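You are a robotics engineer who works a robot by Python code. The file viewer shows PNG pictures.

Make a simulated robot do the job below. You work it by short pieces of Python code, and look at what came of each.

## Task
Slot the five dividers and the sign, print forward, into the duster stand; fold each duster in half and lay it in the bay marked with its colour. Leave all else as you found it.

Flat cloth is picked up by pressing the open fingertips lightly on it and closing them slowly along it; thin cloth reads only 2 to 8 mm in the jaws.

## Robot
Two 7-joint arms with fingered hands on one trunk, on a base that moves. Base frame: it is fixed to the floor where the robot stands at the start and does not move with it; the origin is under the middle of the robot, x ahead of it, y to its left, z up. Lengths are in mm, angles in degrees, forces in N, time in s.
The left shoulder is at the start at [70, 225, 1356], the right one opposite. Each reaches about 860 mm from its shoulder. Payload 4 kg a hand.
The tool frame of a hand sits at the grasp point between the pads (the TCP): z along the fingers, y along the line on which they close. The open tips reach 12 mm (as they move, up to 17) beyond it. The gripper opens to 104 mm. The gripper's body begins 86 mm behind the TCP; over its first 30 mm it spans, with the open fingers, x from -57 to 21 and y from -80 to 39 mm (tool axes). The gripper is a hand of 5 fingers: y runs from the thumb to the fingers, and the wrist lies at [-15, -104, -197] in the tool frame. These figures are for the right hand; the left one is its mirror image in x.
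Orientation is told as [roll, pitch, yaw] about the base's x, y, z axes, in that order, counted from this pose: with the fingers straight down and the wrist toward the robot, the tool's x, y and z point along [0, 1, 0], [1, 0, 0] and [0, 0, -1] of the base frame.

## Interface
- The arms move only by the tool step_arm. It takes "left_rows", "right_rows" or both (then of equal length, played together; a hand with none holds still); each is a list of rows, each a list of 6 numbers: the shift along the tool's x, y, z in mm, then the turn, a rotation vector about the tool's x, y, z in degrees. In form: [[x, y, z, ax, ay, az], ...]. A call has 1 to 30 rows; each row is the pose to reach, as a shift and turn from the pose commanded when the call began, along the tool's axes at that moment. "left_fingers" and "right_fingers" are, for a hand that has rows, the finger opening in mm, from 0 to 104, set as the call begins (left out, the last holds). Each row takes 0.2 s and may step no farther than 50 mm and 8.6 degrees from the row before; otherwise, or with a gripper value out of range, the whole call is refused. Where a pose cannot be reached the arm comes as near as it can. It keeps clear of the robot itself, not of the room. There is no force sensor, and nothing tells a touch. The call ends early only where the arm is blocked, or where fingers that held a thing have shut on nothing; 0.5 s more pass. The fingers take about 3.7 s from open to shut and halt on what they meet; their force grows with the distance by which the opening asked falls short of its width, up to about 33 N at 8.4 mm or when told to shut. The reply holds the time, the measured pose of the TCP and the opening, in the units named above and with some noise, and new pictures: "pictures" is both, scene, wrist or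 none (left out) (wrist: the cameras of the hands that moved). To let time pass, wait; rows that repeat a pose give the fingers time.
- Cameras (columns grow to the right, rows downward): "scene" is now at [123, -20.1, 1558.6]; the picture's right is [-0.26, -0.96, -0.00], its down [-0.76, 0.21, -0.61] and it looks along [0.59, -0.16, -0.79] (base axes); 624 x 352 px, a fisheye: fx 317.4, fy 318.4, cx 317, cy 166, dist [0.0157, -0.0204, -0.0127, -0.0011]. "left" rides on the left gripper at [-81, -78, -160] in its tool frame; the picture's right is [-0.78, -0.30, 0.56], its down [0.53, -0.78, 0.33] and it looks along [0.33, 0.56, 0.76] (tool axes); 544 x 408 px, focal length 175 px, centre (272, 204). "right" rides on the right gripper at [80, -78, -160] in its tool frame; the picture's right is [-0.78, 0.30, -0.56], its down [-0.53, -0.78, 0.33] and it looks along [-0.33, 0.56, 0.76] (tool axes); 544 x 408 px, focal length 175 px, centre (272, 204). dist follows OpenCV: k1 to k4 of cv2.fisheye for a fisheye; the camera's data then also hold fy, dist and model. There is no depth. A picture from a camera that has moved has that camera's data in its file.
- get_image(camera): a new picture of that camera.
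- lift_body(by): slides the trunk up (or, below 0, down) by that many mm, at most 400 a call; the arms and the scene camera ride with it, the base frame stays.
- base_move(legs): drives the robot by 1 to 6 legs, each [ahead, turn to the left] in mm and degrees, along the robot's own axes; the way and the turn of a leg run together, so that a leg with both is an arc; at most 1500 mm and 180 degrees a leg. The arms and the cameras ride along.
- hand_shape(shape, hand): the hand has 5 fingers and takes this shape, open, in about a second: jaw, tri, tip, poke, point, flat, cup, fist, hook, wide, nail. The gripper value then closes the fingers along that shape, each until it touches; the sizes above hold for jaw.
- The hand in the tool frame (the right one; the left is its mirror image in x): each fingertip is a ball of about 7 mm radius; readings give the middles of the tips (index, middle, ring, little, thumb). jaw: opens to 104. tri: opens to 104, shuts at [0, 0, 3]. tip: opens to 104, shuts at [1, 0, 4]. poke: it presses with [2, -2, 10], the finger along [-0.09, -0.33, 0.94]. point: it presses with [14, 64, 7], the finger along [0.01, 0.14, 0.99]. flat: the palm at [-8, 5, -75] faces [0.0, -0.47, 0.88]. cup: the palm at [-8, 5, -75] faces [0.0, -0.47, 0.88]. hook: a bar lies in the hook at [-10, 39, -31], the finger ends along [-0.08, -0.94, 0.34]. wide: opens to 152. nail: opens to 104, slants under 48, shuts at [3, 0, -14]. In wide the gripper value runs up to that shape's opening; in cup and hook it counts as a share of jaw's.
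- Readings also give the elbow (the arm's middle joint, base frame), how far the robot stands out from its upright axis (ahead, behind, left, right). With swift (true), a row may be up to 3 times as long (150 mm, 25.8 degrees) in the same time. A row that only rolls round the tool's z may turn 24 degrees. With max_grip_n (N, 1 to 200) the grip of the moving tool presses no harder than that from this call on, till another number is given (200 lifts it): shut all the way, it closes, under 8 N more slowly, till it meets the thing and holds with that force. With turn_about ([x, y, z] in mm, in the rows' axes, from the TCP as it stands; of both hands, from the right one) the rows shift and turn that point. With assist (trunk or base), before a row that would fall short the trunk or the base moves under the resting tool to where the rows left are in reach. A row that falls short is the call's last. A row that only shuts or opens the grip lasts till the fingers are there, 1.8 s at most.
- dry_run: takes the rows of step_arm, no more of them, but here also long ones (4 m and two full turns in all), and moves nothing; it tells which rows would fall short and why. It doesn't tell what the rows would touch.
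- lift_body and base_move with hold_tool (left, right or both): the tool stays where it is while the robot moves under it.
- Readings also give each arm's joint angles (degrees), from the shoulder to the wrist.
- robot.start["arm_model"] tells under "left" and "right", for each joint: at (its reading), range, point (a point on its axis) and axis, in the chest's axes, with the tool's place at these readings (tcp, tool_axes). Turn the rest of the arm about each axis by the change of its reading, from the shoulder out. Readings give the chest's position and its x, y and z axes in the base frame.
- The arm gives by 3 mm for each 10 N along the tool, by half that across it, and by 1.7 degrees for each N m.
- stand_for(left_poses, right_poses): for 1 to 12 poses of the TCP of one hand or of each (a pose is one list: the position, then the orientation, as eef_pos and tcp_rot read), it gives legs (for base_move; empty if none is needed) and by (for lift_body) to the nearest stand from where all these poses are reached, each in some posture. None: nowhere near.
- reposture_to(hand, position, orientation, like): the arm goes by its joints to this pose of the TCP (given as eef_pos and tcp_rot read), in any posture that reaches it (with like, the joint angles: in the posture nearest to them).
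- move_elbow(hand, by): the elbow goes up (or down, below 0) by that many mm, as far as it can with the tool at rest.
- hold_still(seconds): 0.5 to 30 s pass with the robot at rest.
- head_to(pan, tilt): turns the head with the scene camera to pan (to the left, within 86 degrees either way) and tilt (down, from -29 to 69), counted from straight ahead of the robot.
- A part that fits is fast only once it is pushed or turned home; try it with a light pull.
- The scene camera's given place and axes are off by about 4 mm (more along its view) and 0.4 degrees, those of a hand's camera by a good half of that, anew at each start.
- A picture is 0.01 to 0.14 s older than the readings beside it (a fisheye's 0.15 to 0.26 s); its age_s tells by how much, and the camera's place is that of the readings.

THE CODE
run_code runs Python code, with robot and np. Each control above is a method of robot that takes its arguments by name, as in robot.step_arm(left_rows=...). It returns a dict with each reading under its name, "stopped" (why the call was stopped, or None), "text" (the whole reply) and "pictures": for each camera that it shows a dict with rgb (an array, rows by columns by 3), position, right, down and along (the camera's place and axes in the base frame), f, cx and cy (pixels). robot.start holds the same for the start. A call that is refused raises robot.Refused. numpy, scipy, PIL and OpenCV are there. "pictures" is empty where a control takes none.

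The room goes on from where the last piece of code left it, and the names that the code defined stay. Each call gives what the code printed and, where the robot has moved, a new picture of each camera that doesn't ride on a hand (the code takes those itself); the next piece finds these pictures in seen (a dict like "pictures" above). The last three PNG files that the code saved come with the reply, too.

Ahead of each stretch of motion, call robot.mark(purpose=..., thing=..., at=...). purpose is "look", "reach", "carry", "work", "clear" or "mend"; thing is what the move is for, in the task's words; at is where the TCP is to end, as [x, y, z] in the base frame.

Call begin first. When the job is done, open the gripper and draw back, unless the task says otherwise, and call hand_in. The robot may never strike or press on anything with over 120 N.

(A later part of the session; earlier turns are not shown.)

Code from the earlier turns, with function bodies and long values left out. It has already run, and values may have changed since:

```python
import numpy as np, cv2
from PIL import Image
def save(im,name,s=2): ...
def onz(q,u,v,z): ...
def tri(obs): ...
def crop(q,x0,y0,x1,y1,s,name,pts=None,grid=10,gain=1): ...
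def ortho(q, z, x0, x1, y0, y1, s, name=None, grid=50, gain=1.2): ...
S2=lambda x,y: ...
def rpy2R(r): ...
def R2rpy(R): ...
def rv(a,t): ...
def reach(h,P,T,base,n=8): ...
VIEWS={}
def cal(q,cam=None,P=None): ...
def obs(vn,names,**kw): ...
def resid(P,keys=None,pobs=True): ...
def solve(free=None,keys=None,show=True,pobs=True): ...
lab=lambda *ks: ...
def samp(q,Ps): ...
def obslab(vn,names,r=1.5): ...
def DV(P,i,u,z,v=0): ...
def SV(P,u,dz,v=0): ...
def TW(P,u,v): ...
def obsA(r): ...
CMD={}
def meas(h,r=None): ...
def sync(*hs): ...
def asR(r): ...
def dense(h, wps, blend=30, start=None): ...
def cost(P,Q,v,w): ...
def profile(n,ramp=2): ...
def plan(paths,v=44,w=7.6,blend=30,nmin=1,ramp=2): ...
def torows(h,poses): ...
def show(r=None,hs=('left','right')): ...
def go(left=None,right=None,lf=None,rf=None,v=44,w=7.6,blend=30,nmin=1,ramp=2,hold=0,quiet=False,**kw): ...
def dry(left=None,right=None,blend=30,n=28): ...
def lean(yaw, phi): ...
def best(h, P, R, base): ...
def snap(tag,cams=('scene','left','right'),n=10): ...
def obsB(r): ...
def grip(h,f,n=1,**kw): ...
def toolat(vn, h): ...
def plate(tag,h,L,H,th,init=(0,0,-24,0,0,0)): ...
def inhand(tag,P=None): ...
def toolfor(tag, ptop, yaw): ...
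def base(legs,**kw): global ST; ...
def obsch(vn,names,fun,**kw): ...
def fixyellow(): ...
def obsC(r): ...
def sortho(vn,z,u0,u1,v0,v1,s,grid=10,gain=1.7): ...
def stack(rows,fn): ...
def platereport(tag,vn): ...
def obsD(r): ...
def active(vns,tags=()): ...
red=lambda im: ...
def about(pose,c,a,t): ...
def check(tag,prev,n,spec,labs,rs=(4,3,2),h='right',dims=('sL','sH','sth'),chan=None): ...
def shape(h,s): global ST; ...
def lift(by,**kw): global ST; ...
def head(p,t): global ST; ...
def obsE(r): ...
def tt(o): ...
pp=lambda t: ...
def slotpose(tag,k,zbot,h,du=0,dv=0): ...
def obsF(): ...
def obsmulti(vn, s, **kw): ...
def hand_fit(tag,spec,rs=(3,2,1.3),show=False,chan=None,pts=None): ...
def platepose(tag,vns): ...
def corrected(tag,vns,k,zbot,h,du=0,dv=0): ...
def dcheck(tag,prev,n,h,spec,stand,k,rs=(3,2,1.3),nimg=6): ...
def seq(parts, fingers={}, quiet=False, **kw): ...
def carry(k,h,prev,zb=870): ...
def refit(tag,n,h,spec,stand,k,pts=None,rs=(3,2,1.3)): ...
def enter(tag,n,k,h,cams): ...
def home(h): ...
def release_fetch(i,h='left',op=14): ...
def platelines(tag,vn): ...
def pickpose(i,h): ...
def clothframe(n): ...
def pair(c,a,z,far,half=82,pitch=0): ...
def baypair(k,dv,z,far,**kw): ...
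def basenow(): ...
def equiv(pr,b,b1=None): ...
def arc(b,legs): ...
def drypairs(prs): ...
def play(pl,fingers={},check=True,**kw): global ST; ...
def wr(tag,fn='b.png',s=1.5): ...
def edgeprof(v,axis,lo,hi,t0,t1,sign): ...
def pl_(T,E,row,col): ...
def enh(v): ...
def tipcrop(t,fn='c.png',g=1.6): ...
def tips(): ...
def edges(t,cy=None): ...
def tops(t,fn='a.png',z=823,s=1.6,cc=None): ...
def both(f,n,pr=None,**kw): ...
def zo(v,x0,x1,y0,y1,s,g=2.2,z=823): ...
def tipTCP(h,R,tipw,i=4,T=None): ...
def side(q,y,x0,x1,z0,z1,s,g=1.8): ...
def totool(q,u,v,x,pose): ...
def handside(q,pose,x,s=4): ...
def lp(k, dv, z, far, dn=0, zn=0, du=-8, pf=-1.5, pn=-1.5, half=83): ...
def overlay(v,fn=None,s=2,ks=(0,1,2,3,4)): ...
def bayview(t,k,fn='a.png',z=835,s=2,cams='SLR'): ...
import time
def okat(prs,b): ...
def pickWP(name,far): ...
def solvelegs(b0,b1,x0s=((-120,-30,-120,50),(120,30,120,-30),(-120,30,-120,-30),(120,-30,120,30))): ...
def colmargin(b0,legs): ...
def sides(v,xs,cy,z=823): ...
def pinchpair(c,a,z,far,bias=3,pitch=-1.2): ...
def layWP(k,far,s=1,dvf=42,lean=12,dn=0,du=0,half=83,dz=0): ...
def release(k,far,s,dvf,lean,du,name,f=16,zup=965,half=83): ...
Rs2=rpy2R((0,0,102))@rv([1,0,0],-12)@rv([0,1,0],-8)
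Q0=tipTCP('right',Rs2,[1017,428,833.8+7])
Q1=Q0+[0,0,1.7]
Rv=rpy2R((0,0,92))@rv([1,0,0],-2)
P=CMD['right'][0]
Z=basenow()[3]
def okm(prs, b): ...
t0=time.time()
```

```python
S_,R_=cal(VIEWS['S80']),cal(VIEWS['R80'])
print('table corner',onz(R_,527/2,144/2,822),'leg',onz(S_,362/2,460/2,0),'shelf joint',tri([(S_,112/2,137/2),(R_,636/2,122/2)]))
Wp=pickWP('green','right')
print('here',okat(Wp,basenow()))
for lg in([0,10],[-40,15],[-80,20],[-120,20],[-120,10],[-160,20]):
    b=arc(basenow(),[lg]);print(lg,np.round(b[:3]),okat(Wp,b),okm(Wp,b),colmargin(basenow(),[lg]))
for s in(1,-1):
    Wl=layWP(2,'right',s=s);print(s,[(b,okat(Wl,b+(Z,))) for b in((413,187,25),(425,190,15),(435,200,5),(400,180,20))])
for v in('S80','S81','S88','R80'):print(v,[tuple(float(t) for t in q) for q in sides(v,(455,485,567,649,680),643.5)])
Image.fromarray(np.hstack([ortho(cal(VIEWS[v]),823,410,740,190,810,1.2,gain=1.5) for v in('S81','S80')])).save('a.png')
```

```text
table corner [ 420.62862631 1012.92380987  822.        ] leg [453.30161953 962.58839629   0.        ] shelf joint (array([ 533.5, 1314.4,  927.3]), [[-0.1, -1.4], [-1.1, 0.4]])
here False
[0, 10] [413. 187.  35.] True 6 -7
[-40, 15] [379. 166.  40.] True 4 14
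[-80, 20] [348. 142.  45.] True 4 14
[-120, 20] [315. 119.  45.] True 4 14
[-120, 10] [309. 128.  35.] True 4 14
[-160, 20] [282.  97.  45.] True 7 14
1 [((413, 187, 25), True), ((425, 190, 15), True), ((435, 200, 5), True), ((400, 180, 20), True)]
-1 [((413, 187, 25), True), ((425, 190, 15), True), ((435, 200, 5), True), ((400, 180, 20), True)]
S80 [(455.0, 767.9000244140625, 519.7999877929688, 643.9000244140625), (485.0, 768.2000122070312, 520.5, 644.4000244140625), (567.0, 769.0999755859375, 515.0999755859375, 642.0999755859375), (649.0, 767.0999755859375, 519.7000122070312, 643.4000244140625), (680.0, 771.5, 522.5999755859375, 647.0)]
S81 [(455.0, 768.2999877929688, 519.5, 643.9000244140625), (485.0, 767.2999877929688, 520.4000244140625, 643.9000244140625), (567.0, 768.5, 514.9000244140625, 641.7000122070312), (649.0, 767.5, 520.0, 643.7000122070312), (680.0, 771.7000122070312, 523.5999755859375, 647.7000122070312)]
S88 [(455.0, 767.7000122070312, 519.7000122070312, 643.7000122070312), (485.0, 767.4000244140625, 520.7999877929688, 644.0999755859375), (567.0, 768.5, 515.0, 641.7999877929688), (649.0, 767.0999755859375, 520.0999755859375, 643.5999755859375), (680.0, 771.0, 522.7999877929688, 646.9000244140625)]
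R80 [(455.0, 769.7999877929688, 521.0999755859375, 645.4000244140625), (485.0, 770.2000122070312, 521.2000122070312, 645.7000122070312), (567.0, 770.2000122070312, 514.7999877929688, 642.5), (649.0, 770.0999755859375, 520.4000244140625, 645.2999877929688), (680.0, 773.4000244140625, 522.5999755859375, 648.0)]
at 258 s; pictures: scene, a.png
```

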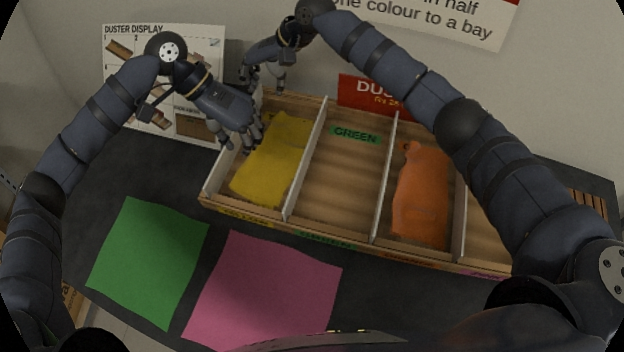

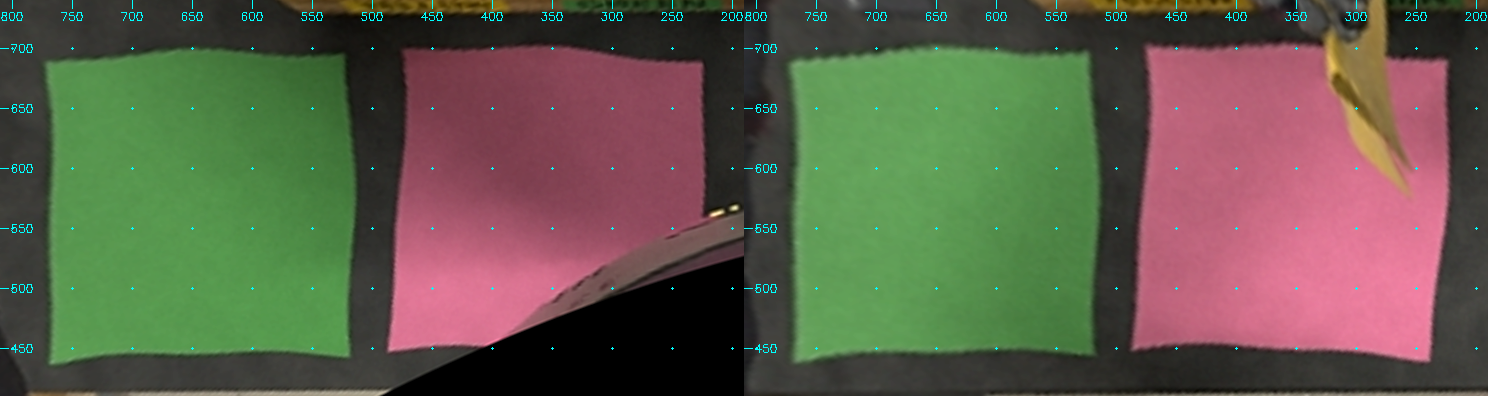

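```python
def cardclear(b0,legs):
    pts=[]
    for h in('left','right'):
        p,R=meas(h);sx=1 if h=='right' else -1
        for x in(-58,24):
            for y,z in((-45,11),(55,11),(55,-80),(-80,-116),(-150,-197)): pts.append(p+R@[sx*x,y,z])
    pts=np.array(pts);rel=(pts-[b0[0],b0[1],0])@rv([0,0,1],b0[2]);m=1e9;b=b0
    for d,t in legs:
        for s in np.linspace(0,1,15):
            e=arc(b,[[d*s,t*s]]);P=rel@rv([0,0,1],e[2]).T+[e[0],e[1],0]
            dx=(880+(np.minimum(P[:,2],1089)-822)*.547-P[:,0])*.88;dy=579-P[:,1];dz=P[:,2]-1089
            m=min(m,np.maximum(np.maximum(dx,dy),dz).min())
        b=arc(b,[[d,t]])
    return round(m)
c=np.array([569.,644.3]);a=0.8
Wp=[pinchpair(c,a,z,'right',bias=b_) for z,b_ in((832,6),(832,16),(1035,10))]
for lg in([[-70,0],[-40,22]],[[-60,-8],[-50,33]],[[-70,-15],[-60,38]],[[-70,-25],[-70,48]]):
    b=arc(basenow(),lg);print(lg,np.round(b[:3]),okat(Wp,b),cardclear(basenow(),lg),colmargin(basenow(),lg),[reach(h,*Wp[0][h],b,n=6) for h in('left','right')])
```

```text
[[-70, 0], [-40, 22]] [317. 135.  47.] True 24 14 [(17, array([  48.,   35.,  -55.,   69.,   92.,  -98., -110.])), (25, array([ 58.,   2., -77.,  60.,  47., -46.,  17.]))]
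[[-60, -8], [-50, 33]] [316. 139.  50.] True 28 14 [(36, array([  73.,   34., -101.,   66.,  122.,  -79., -116.])), (27, array([ 47.,   4., -58.,  66.,  35., -55.,   9.]))]
[[-70, -15], [-60, 38]] [295. 138.  48.] True 40 14 [(37, array([  75.,   33., -106.,   64.,  127.,  -77., -117.])), (23, array([ 47.,   0., -53.,  61.,  35., -54.,   1.]))]
[[-70, -25], [-70, 48]] [283. 145.  48.] True 40 14 [(28, array([  62.,   32.,  -80.,   64.,  108.,  -87., -111.])), (23, array([ 44.,   0., -47.,  62.,  33., -56.,  -3.]))]
at 258 s; pictures: scene
```

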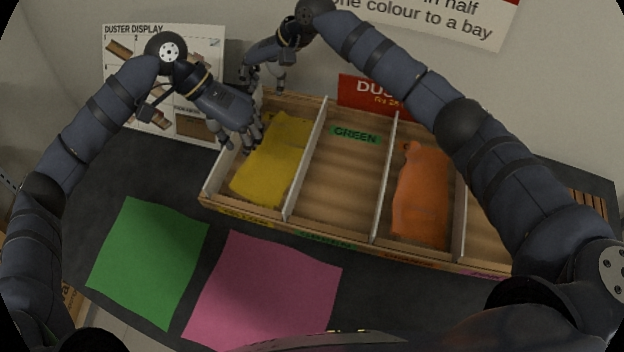

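```python
far='right';BI=7
p0=pinchpair(c,a,915,far,bias=BI);p1=pinchpair(c,a,840,far,bias=BI);p3=pinchpair(c,a,832.2,far,bias=BI)
robot.mark(purpose='reach',thing='green duster',at=p3['right'][0].round(0).tolist())
lg=[[-82,0],[-30,22]];print(cardclear(basenow(),lg))
base(lg)
seq([({h:[p0[h],p1[h]] for h in p1},dict(v=32,w=5,ramp=2,blend=45)),({h:[p3[h]] for h in p1},dict(v=4,ramp=1))],fingers={'left':56,'right':56})
tips();snap(89);tops(89)
```

```text
32
base [310.9, 131.8, 47.1] None
left [575.5, 553.7, 965.2] [0.2, 2.4, -67.2] open 17.8 q [61.7, 34.0, -62.5, 91.0, 97.7, -84.7, -63.6] elb [245.0, 641.0, 1119.0] err [0. 0. 0.]
right [720.0, 622.2, 969.8] [-0.2, -2.0, 114.3] open 44.3 q [62.4, 9.6, -53.2, 64.9, 68.1, -68.0, -27.2] elb [756.0, 222.0, 1104.0] err [0. 0. 0.]
t 260.3 chest [312.3, 135.0, 1245.5] stopped None
left [487.4, 636.0, 833.0] [0.1, -1.2, -89.2] open 54.8 q [53.3, 36.3, -65.2, 68.5, 98.7, -93.6, -110.1] elb [219.0, 629.0, 1087.0] err [ 0.3 -0.2  0.8]
right [651.5, 652.2, 833.5] [0.2, -1.3, 90.9] open 55.7 q [50.4, 0.1, -61.4, 60.2, 38.3, -52.0, 7.2] elb [691.0, 234.0, 1042.0] err [ 0.6 -0.2  1.3]
t 263.0 chest [313.0, 134.3, 1245.5] stopped None
left open 54.8 tool [[-5.4, 34.5, 3.7], [10.8, 34.9, 4.2], [27.0, 34.7, -0.1], [41.8, 37.1, -12.4], [-0.4, -36.2, 2.9]] bottom z [823.  822.6 826.9 839.2 822.3]
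right open 55.7 tool [[5.9, 35.0, 3.5], [-11.6, 34.6, 4.1], [-28.6, 36.3, -0.4], [-42.7, 37.3, -12.3], [-0.1, -36.2, 3.5]] bottom z [823.8 823.1 827.6 839.5 822.2]
at 263 s; pictures: scene, a.png
```

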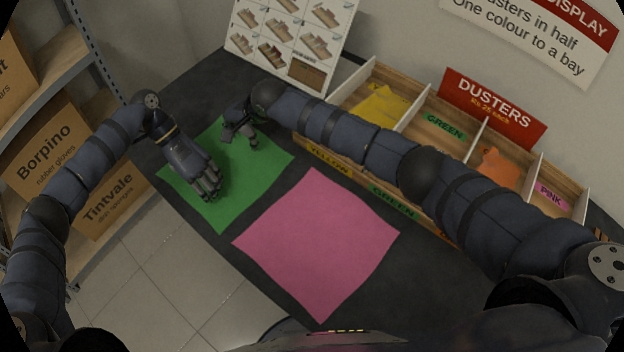

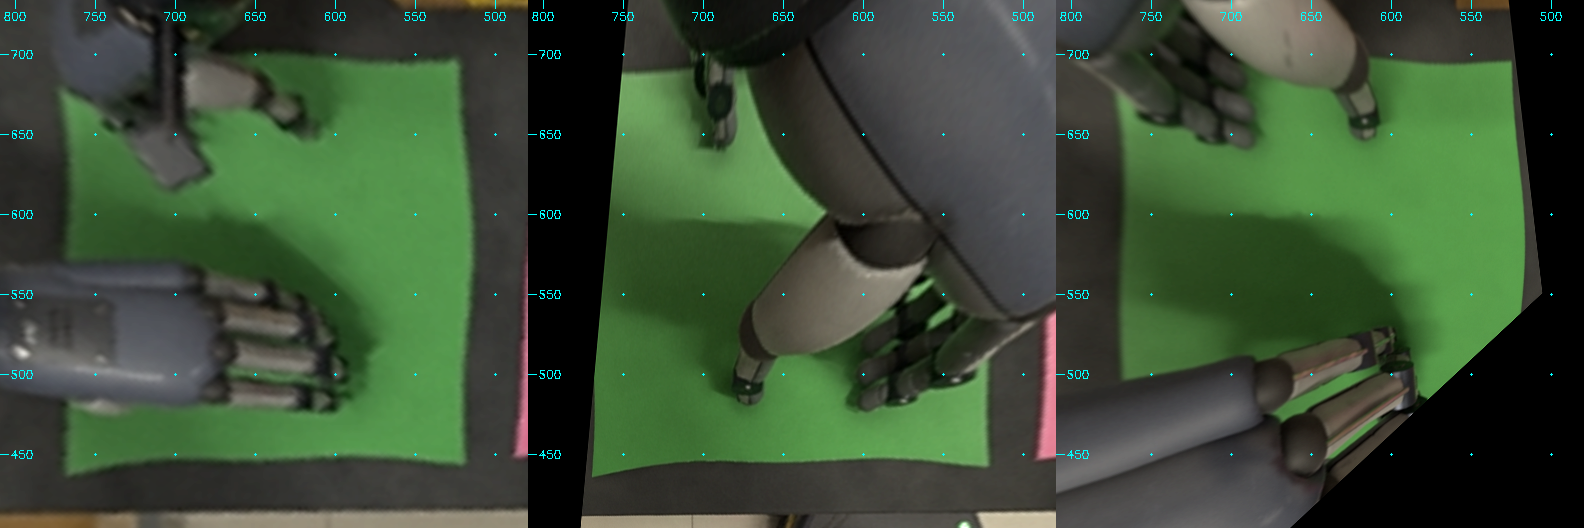

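```python
def gather(c,a,far,b0,b1,pi0,pi1,z0,z1,f,n,N):
    rows=[pinchpair(c,a,z0+(z1-z0)*t,far,bias=b0+(b1-b0)*t,pitch=pi0+(pi1-pi0)*t) for t in (np.arange(n)+1)/n]
    try: play({h:[r[h] for r in rows] for h in rows[0]},{'left':f,'right':f},max_grip_n=N)
    except RuntimeError as e: print(e)
    show();tips()
gather(c,a,far,BI,BI+9,-1.0,-2.0,832.2,832.0,17,9,6)
snap(90);tops(90);tipcrop(90)
```

```text
left [487.7, 626.3, 833.3] [0.1, -1.7, -89.1] open 14.6 q [52.7, 36.5, -65.0, 70.2, 99.0, -93.2, -108.8] elb [216.0, 628.0, 1085.0] err [ 0.5 -0.9  1.3]
right [650.4, 661.2, 833.3] [0.1, -1.8, 90.9] open 17.2 q [51.0, -1.4, -61.2, 57.3, 38.6, -50.7, 6.2] elb [684.9, 242.0, 1046.0] err [-0.4 -0.2  1.3]
t 265.3 chest [312.7, 134.1, 1245.5] stopped None
left open 14.6 tool [[-6.4, 15.1, 4.2], [11.1, 15.2, 4.5], [28.1, 15.1, 0.7], [42.4, 17.7, -11.3], [-0.2, -14.8, 3.7]] bottom z [822.5 822.3 826.1 838.2 822.2]
right open 17.2 tool [[5.9, 15.3, 3.5], [-10.9, 14.9, 2.6], [-27.1, 16.2, -0.1], [-41.6, 18.0, -12.2], [0.3, -16.0, 2.9]] bottom z [823.3 824.2 826.9 839.  822.9]
at 265 s; pictures: scene, a.png, c.png
```

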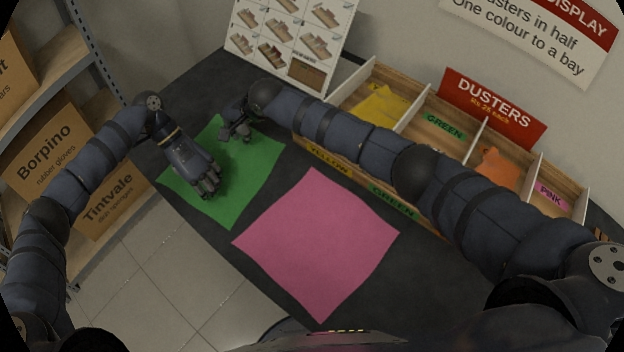

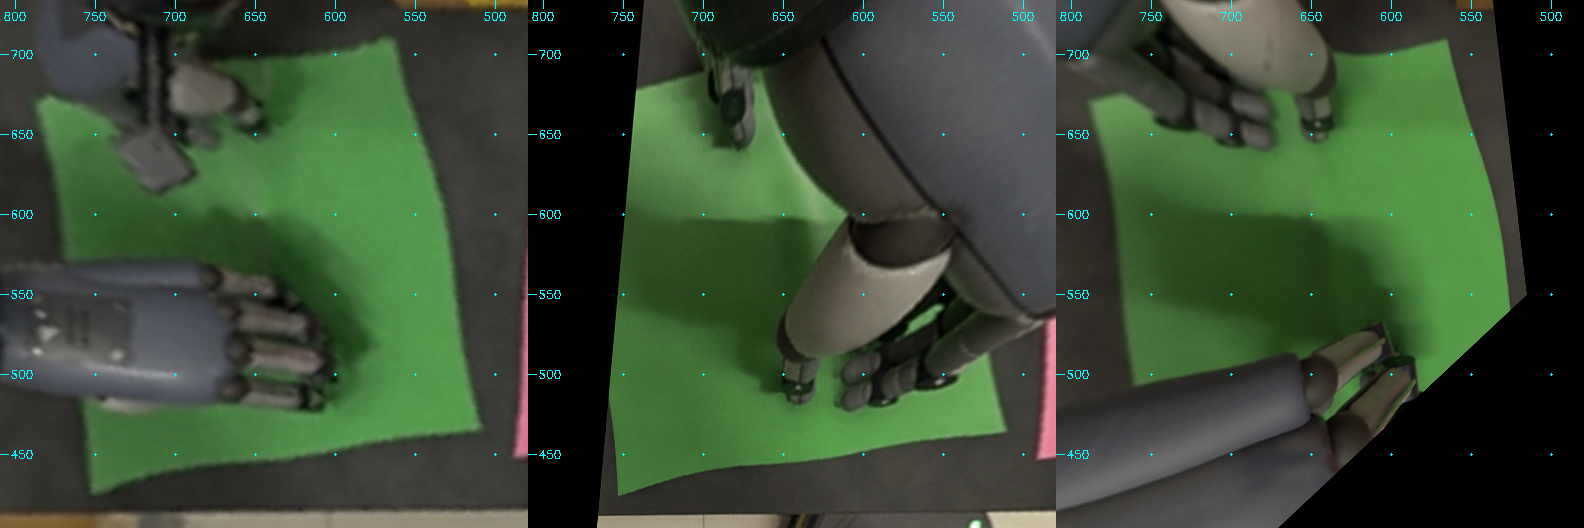

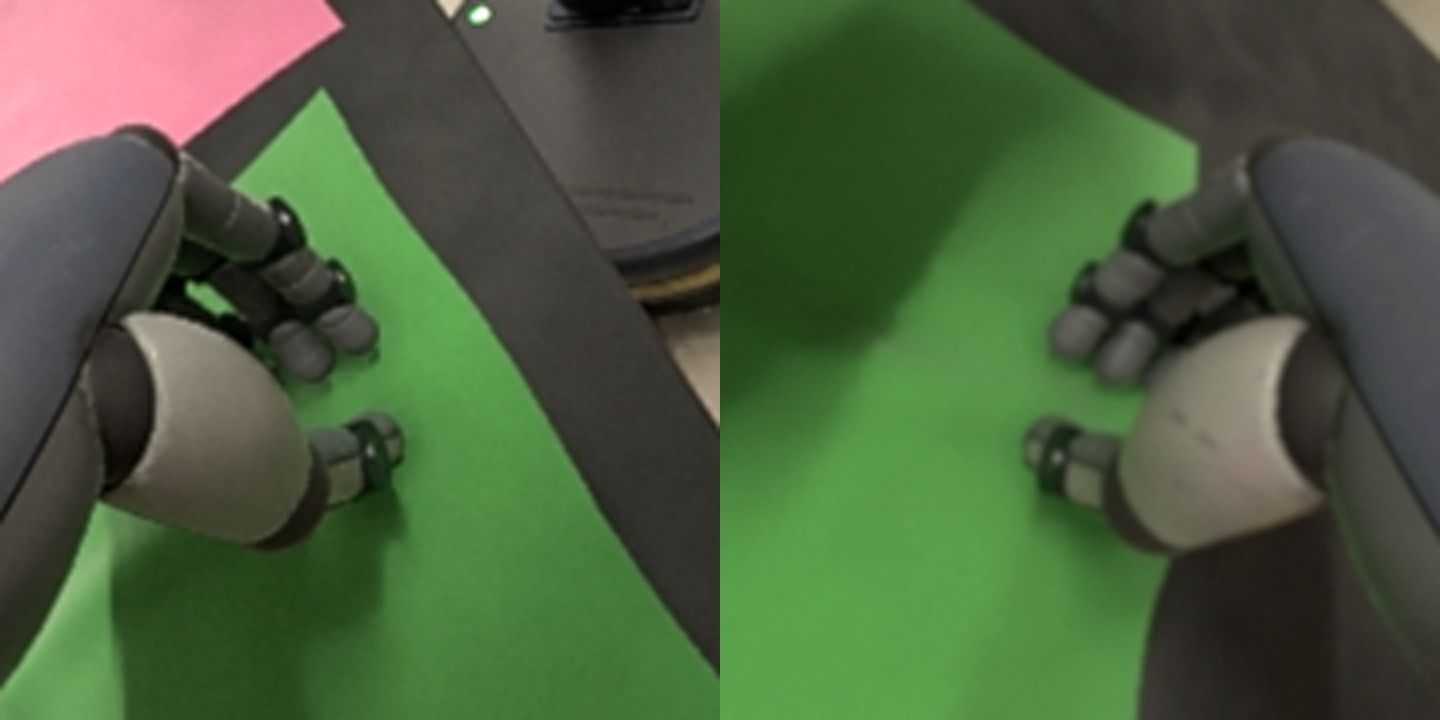

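```python
P,R=CMD['right'];ey=R[:,1]*[1,1,0];R2=rpy2R((0,0,90+a+3))@rv([1,0,0],-0.8)
try: play({'right':[(P+ey*d+[0,0,-.2],R2) for d in(1,2,3,4)]},{'right':0},max_grip_n=12)
except RuntimeError as e: print(e)
show();tips();snap(91);tops(91);tipcrop(91)
```

```text
left [487.6, 626.0, 833.4] [0.0, -1.6, -89.1] open 16.0 q [52.6, 36.5, -65.0, 70.1, 98.9, -93.1, -108.9] elb [217.0, 627.0, 1085.0] err [ 0.4 -1.2  1.4]
right [650.7, 664.2, 833.5] [0.0, -0.7, 93.9] open 0.0 q [54.6, -1.7, -66.1, 53.8, 45.9, -48.8, 2.9] elb [691.0, 251.0, 1062.0] err [-0.  -1.2  1.7]
t 266.6 chest [312.7, 133.6, 1246.4] stopped None
left open 16.0 tool [[-6.4, 15.1, 4.2], [11.1, 15.2, 4.5], [28.1, 15.1, 0.7], [42.4, 17.7, -11.3], [-0.1, -17.5, 2.5]] bottom z [822.6 822.3 826.1 838.2 823.4]
right open 0.0 tool [[6.4, 0.6, 4.0], [-11.1, -0.1, 4.1], [-26.5, 0.7, -0.1], [-43.0, 2.3, -12.0], [0.7, -16.2, 4.5]] bottom z [822.5 822.4 826.6 838.5 821.8]
at 267 s; pictures: scene, a.png, c.png
```

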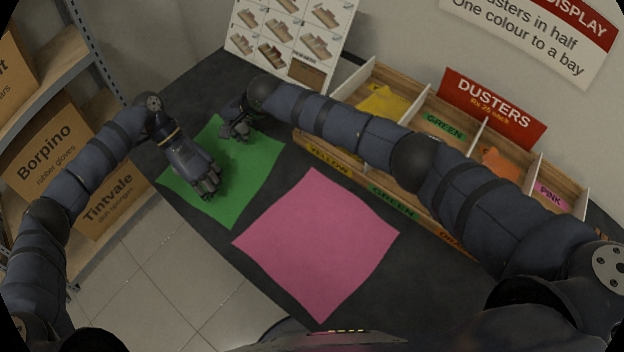

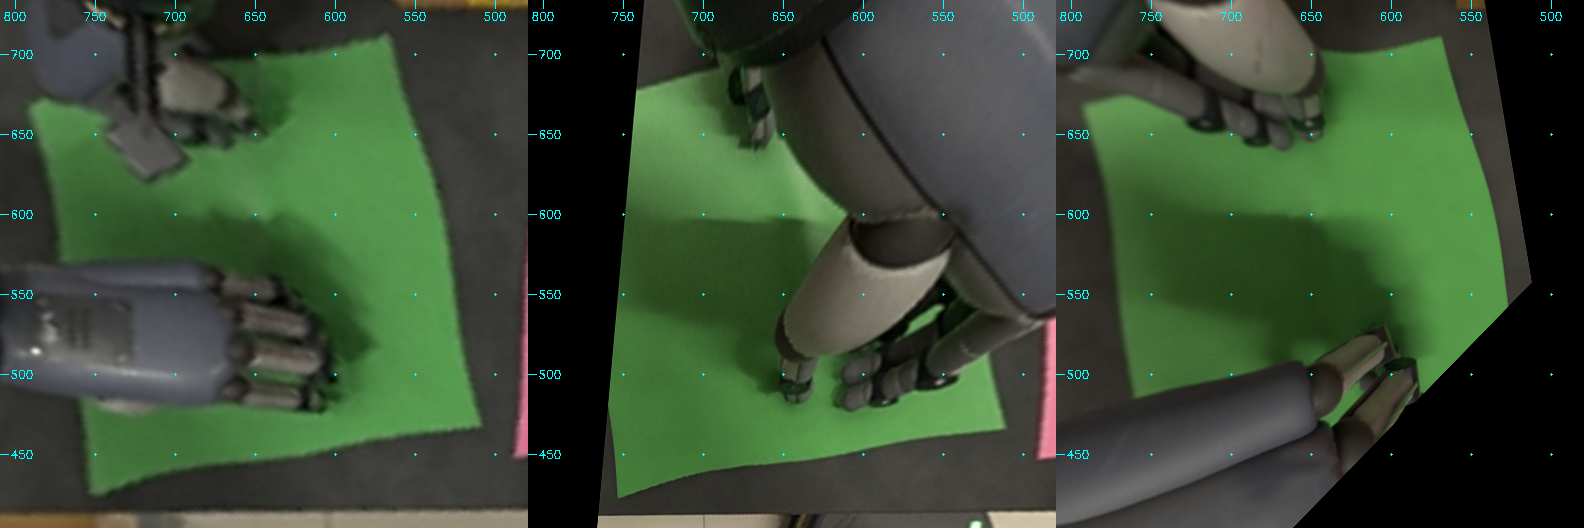

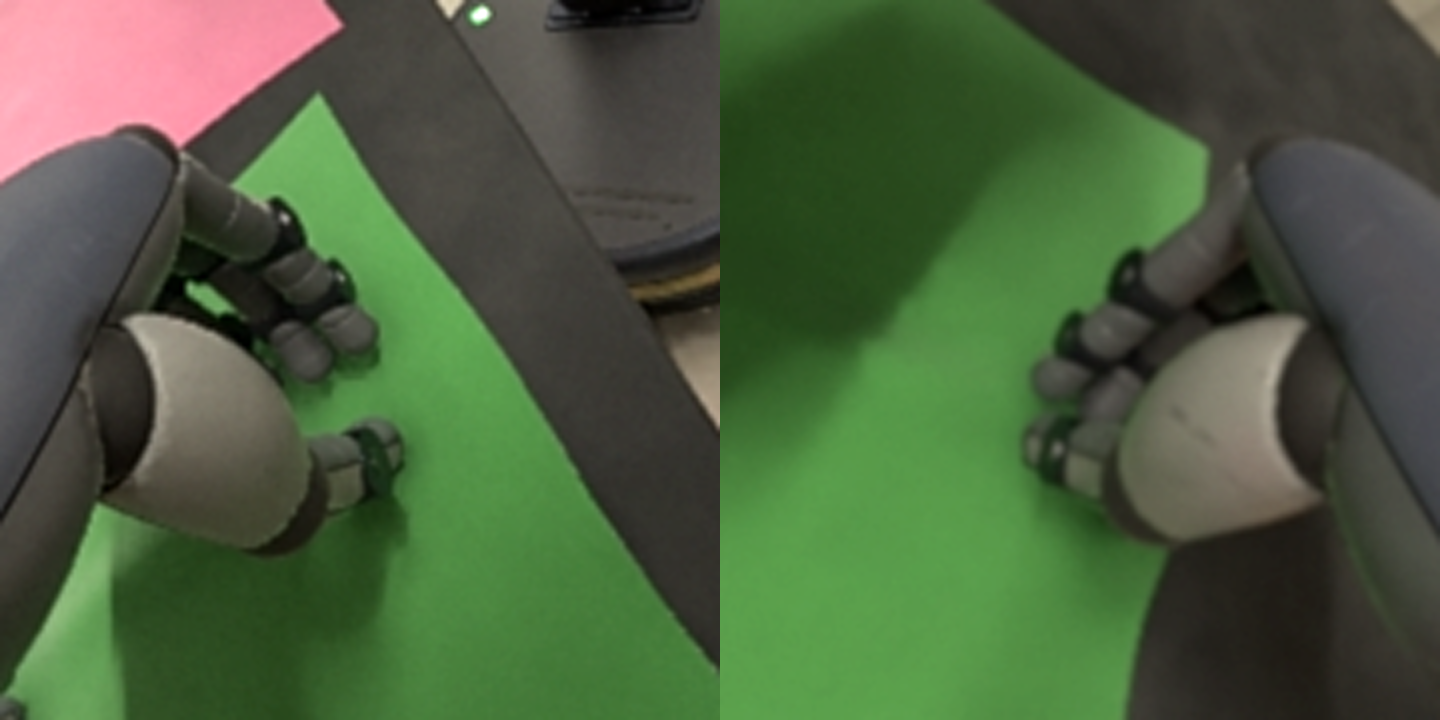

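```python
c=np.array([568.5,655.]);a=11.
def ppair(c,a,z,far,pitch=-.3,bias=(0,0),half=81.5,dyaw=0):
    o=pair(c,a,z,far,pitch=pitch,half=half)
    return {h:(o[h][0]+o[h][1][:,1]*[b,b,0],rv([0,0,1],dyaw)@o[h][1]) for h,b in zip(('left','right'),bias)}
p1=ppair(c,a,846,far);p3=ppair(c,a,832.2,far)
robot.mark(purpose='mend',thing='green duster',at=p3['right'][0].round(0).tolist())
up={h:(CMD[h][0]+[0,0,11],CMD[h][1]) for h in p1}
play({h:[up[h]] for h in p1})
seq([({h:[p1[h]] for h in p1},dict(v=8,w=4,ramp=1,nmin=4)),({h:[p3[h]] for h in p1},dict(v=4,ramp=1))],fingers={'left':54,'right':44})
tips();snap(92);tops(92)
```

```text
left [489.6, 639.2, 832.9] [-0.2, -0.2, -79.1] open 55.2 q [51.4, 38.6, -62.9, 71.3, 98.7, -88.5, -101.6] elb [203.0, 628.0, 1085.0] err [ 1.1 -0.2  0.7]
right [648.6, 670.9, 833.0] [0.3, -0.4, 101.0] open 43.0 q [62.0, -1.9, -79.1, 47.9, 65.7, -42.5, -6.3] elb [703.0, 267.0, 1094.0] err [0.1 0.3 0.8]
t 269.7 chest [313.1, 134.4, 1245.5] stopped None
left open 55.2 tool [[-5.9, 33.0, 2.7], [11.3, 33.8, 4.5], [28.2, 35.2, 0.0], [42.5, 37.3, -12.3], [0.0, -35.8, 4.3]] bottom z [823.3 821.5 825.9 838.2 821.5]
right open 43.0 tool [[6.1, 29.3, 4.0], [-10.8, 29.0, 4.1], [-28.1, 29.0, 1.3], [-43.2, 30.8, -12.0], [0.1, -29.9, 3.4]] bottom z [822.2 822.  824.8 838.  822.4]
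at 270 s; pictures: scene, a.png
```

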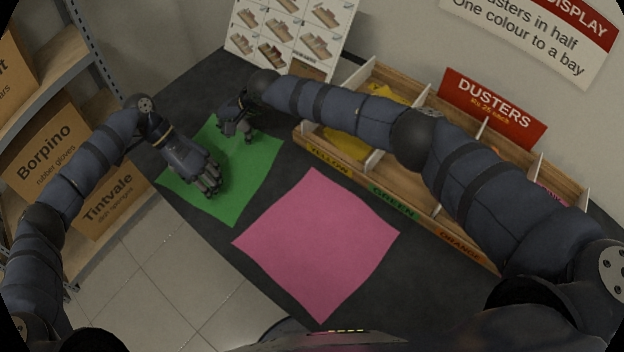

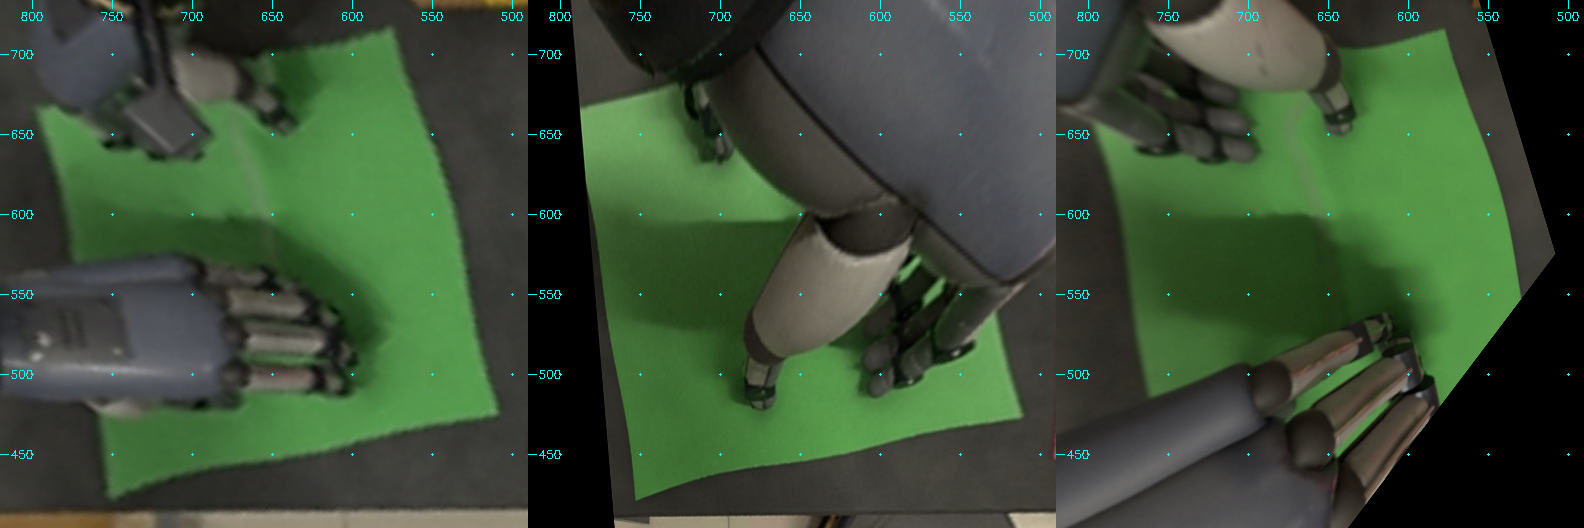

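```python
def stroke(B,f,n,N,pi0,pi1,z0,z1,yaw1,nn=None):
    rows={h:[] for h in B}
    for h in B:
        P,R=CMD[h];yw=R2rpy(R)[2];ey=R[:,1]*[1,1,0];m=(nn or {}).get(h,n)
        for i in range(n):
            t=min(1,(i+1)/m);Q=P+rv([0,0,1],yaw1*t/2)@ey*B[h]*t;Q[2]=z0+(z1-z0)*t
            rows[h].append((Q,rpy2R((0,0,yw+yaw1*t))@rv([1,0,0],pi0+(pi1-pi0)*t)))
    try: play(rows,{h:f for h in B},max_grip_n=N)
    except RuntimeError as e: print(e)
    show(hs=tuple(B));tips()
stroke({'left':19,'right':14},15,9,6,-.3,-1,832.2,832.1,6,nn={'right':7})
snap(93);tops(93);tipcrop(93)
```

```text
STOPPED clock: 271.7
left_eef_pos: [492.9, 622.2, 833.0]
left_tcp_rot: [0.0, -1.1, -73.7]
left_opening: 14.6
left_shape: jaw
left_fingertips: [[-5.6, 15.2, 3.5], [10.8, 14.3, 3.6], [27.6, 14.9, 0.2], [42.6, 16.8, -12.0], [-0.1, -14.5, 2.7]]
left_joint angles: [48.8, 40.3, -61.6, 76.2, 99.1, -84.2, -95.3]
left_elbow: [189.0, 625.0, 1080.0]
right_eef_pos: [645.7, 683.1, 832.0]
right_tcp_rot: [0.0, -0.9, 106.8]
right_opening: 13.3
right_shape: jaw
right_fingertips: [[5.7, 10.1, 3.1], [-10.9, 13.8, 2.9], [-27.4, 9.0, 0.3], [-42.5, 11.0, -12.3], [1.6, -10.2, 1.5]]
right_joint angles: [64.9, -5.7, -83.9, 39.1, 80.4, -39.8, -20.9]
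right_elbow: [689.0, 285.0, 1110.0]
left joints allow a turn about the tool's z of: [100.0, -180.0]
right joints allow a turn about the tool's z of: [0.0, -10.0]
trunk travel left (down, up): [-741.0, 199.0]
robot x, y, heading: [310.9, 131.8, 47.1]
stands out: [690.0, 270.0, 500.0, 310.0]
chest position: [313.4, 134.5, 1246.0]
chest axes: [[0.6817, 0.7317, 0.0001], [-0.7317, 0.6817, 0.0002], [0.0, -0.0002, 1.0]]
head pan, tilt: [-8.0, 57.1]
stopped in row 9 (left hand): the held thing left the tool; the commanded pose is now the measured one
stopped
left [492.9, 622.2, 833.0] [0.0, -1.1, -73.7] open 14.6 q [48.8, 40.3, -61.6, 76.2, 99.1, -84.2, -95.3] elb [189.0, 625.0, 1080.0] err [0. 0. 0.]
right [645.7, 683.1, 832.0] [0.0, -0.9, 106.8] open 13.3 q [64.9, -5.7, -83.9, 39.1, 80.4, -39.8, -20.9] elb [689.0, 285.0, 1110.0] err [0. 0. 0.]
t 271.7 chest [313.4, 134.5, 1246.0] stopped stopped in row 9 (left hand): the held thing left the tool; the commanded pose is now the measured one
left open 14.6 tool [[-5.6, 15.2, 3.5], [10.8, 14.3, 3.6], [27.6, 14.9, 0.2], [42.6, 16.8, -12.0], [-0.1, -14.5, 2.7]] bottom z [822.8 822.7 826.1 838.3 823. ]
right open 13.3 tool [[5.7, 10.1, 3.1], [-10.9, 13.8, 2.9], [-27.4, 9.0, 0.3], [-42.5, 11.0, -12.3], [1.6, -10.2, 1.5]] bottom z [822.1 822.3 824.8 837.5 823.3]
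at 272 s; pictures: scene, a.png, c.png
```

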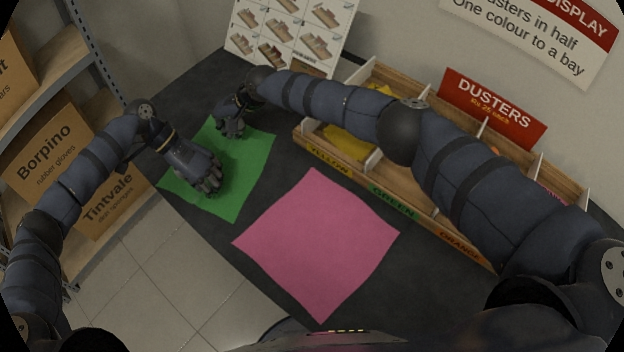

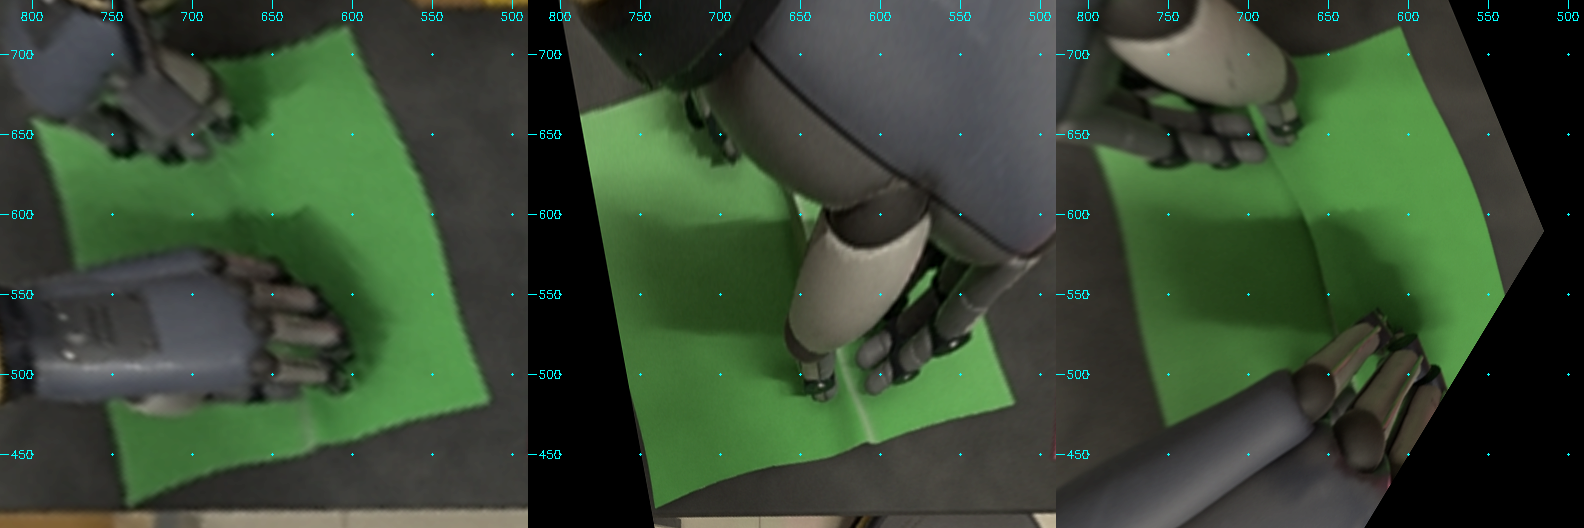

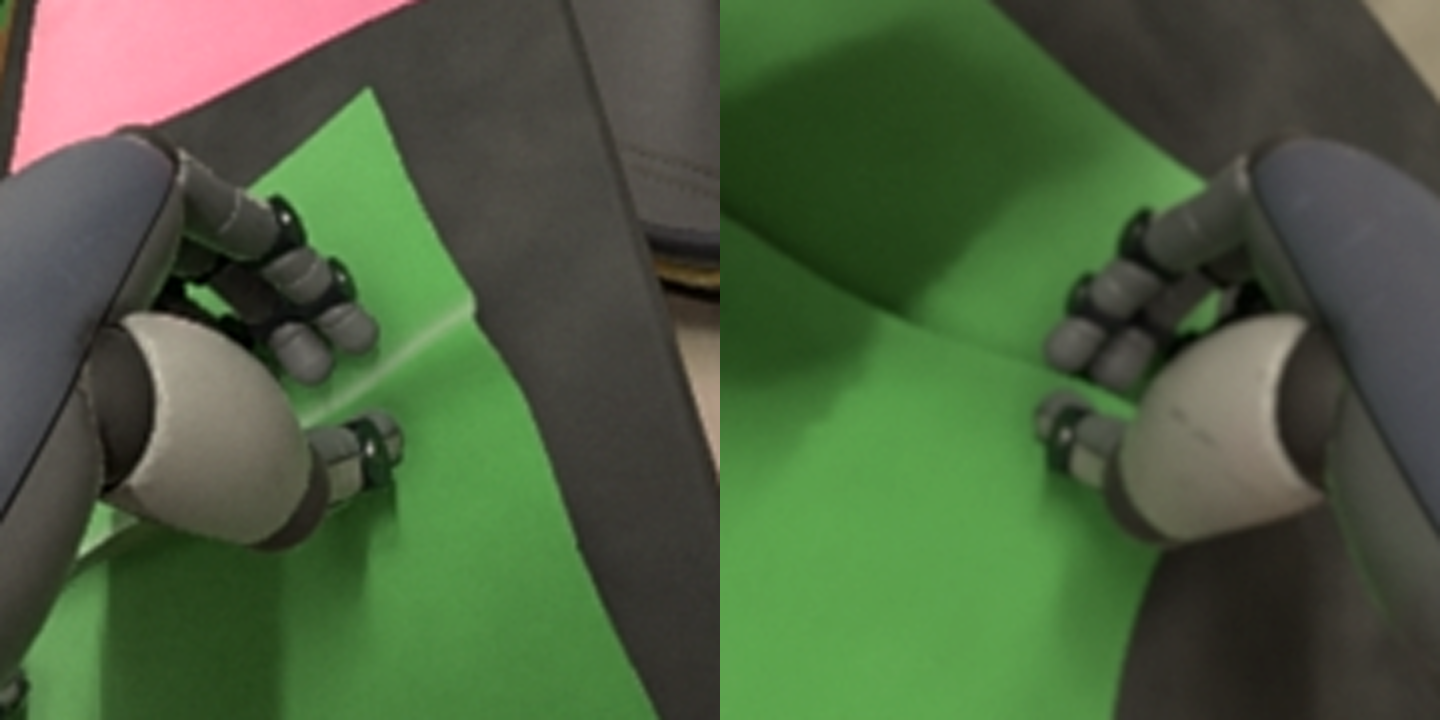

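```python
rows={}
for h,B,pi,z in(('left',5,-3.5,831.9),('right',0,-2.5,831.8)):
    P,R=CMD[h];ey=R[:,1]*[1,1,0];R2=rpy2R((0,0,R2rpy(R)[2]))@rv([1,0,0],pi)
    rows[h]=[(np.r_[(P+ey*B*t)[:2],z],R2) for t in(.25,.6,1,1)]
try: play(rows,{'left':0,'right':0},max_grip_n=12)
except RuntimeError as e: print(e)
show();tips();snap(94);tops(94);tipcrop(94)
```

```text
left [494.5, 617.8, 834.1] [0.0, -3.3, -73.7] open 0.0 q [48.4, 39.8, -60.9, 75.1, 100.8, -84.9, -96.2] elb [191.0, 624.0, 1078.0] err [0.2 0.4 2.2]
right [645.5, 682.7, 833.2] [0.1, -2.5, 106.8] open 8.6 q [64.4, -4.3, -83.6, 41.2, 80.1, -38.4, -20.5] elb [695.0, 280.0, 1106.0] err [-0.2 -0.4  1.4]
t 273.0 chest [312.8, 134.3, 1246.0] stopped None
left open 0.0 tool [[-5.7, 1.2, 4.2], [11.7, 4.4, 5.1], [27.6, -0.4, 0.1], [42.6, 1.0, -11.8], [0.6, -11.5, 1.9]] bottom z [823.  822.3 827.  838.9 824.5]
right open 8.6 tool [[6.6, 9.0, 2.9], [-11.3, 8.7, 2.6], [-27.8, 5.7, -0.4], [-42.8, 7.3, -12.0], [1.3, -4.6, 1.0]] bottom z [823.7 824.  826.8 838.4 825. ]
at 273 s; pictures: scene, a.png, c.png
```

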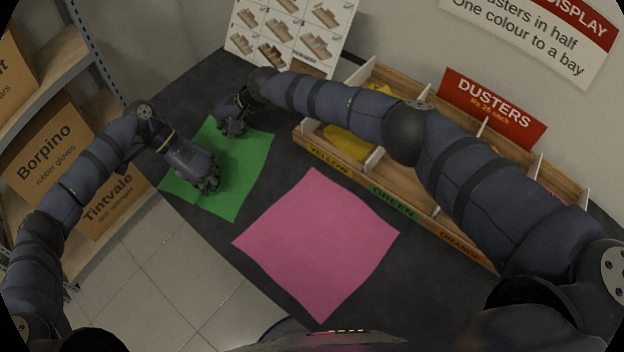

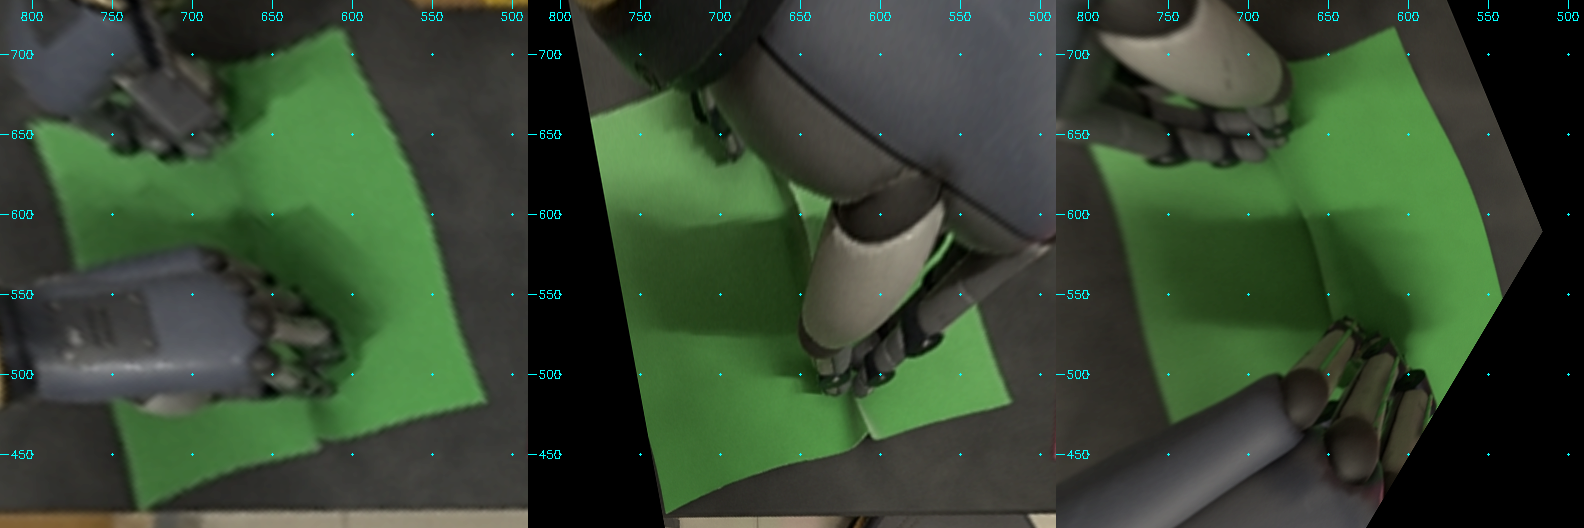

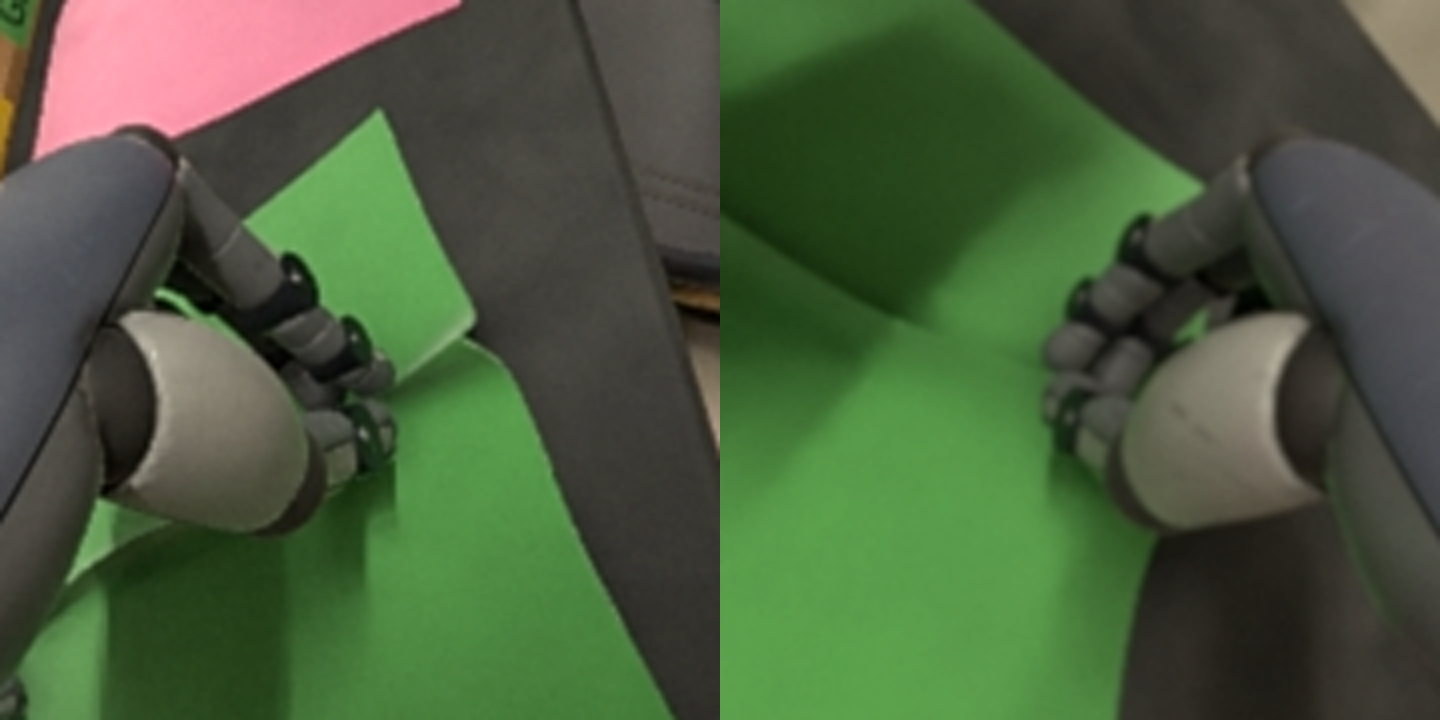

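```python
robot.mark(purpose='work',thing='green duster',at=[640,675,1035])
try: go(left=[(CMD['left'][0]+[0,0,36],None)],right=[(CMD['right'][0]+[0,0,36],None)],v=9,ramp=2)
except RuntimeError as e: print(e)
tips();snap(95);tops(95);tipcrop(95);wr(95)
```

```text
left [494.0, 618.0, 867.9] [-0.1, -3.4, -73.7] open 0.0 q [50.1, 41.7, -59.4, 79.4, 102.0, -87.2, -92.4] elb [185.0, 630.0, 1088.0] err [-0.3  0.6  0. ]
right [646.0, 683.4, 867.9] [0.1, -2.4, 106.8] open 4.0 q [67.4, -1.7, -83.4, 47.7, 77.8, -41.4, -14.7] elb [712.0, 276.0, 1121.0] err [0.3 0.3 0.1]
t 274.8 chest [313.4, 135.0, 1246.0] stopped None
left open 0.0 tool [[-6.0, 2.5, 4.0], [10.3, 4.5, 4.7], [27.6, -0.4, 0.1], [42.6, 1.0, -11.8], [0.4, -10.6, 4.0]] bottom z [857.1 856.5 860.7 872.7 856.3]
right open 4.0 tool [[5.6, 8.0, 3.9], [-10.9, 6.2, 3.7], [-26.7, 3.5, -0.1], [-43.1, 5.1, -11.3], [-0.1, -4.2, 1.3]] bottom z [857.3 857.4 861.1 872.3 859.4]
at 275 s; pictures: scene, a.png, c.png, b.png
```

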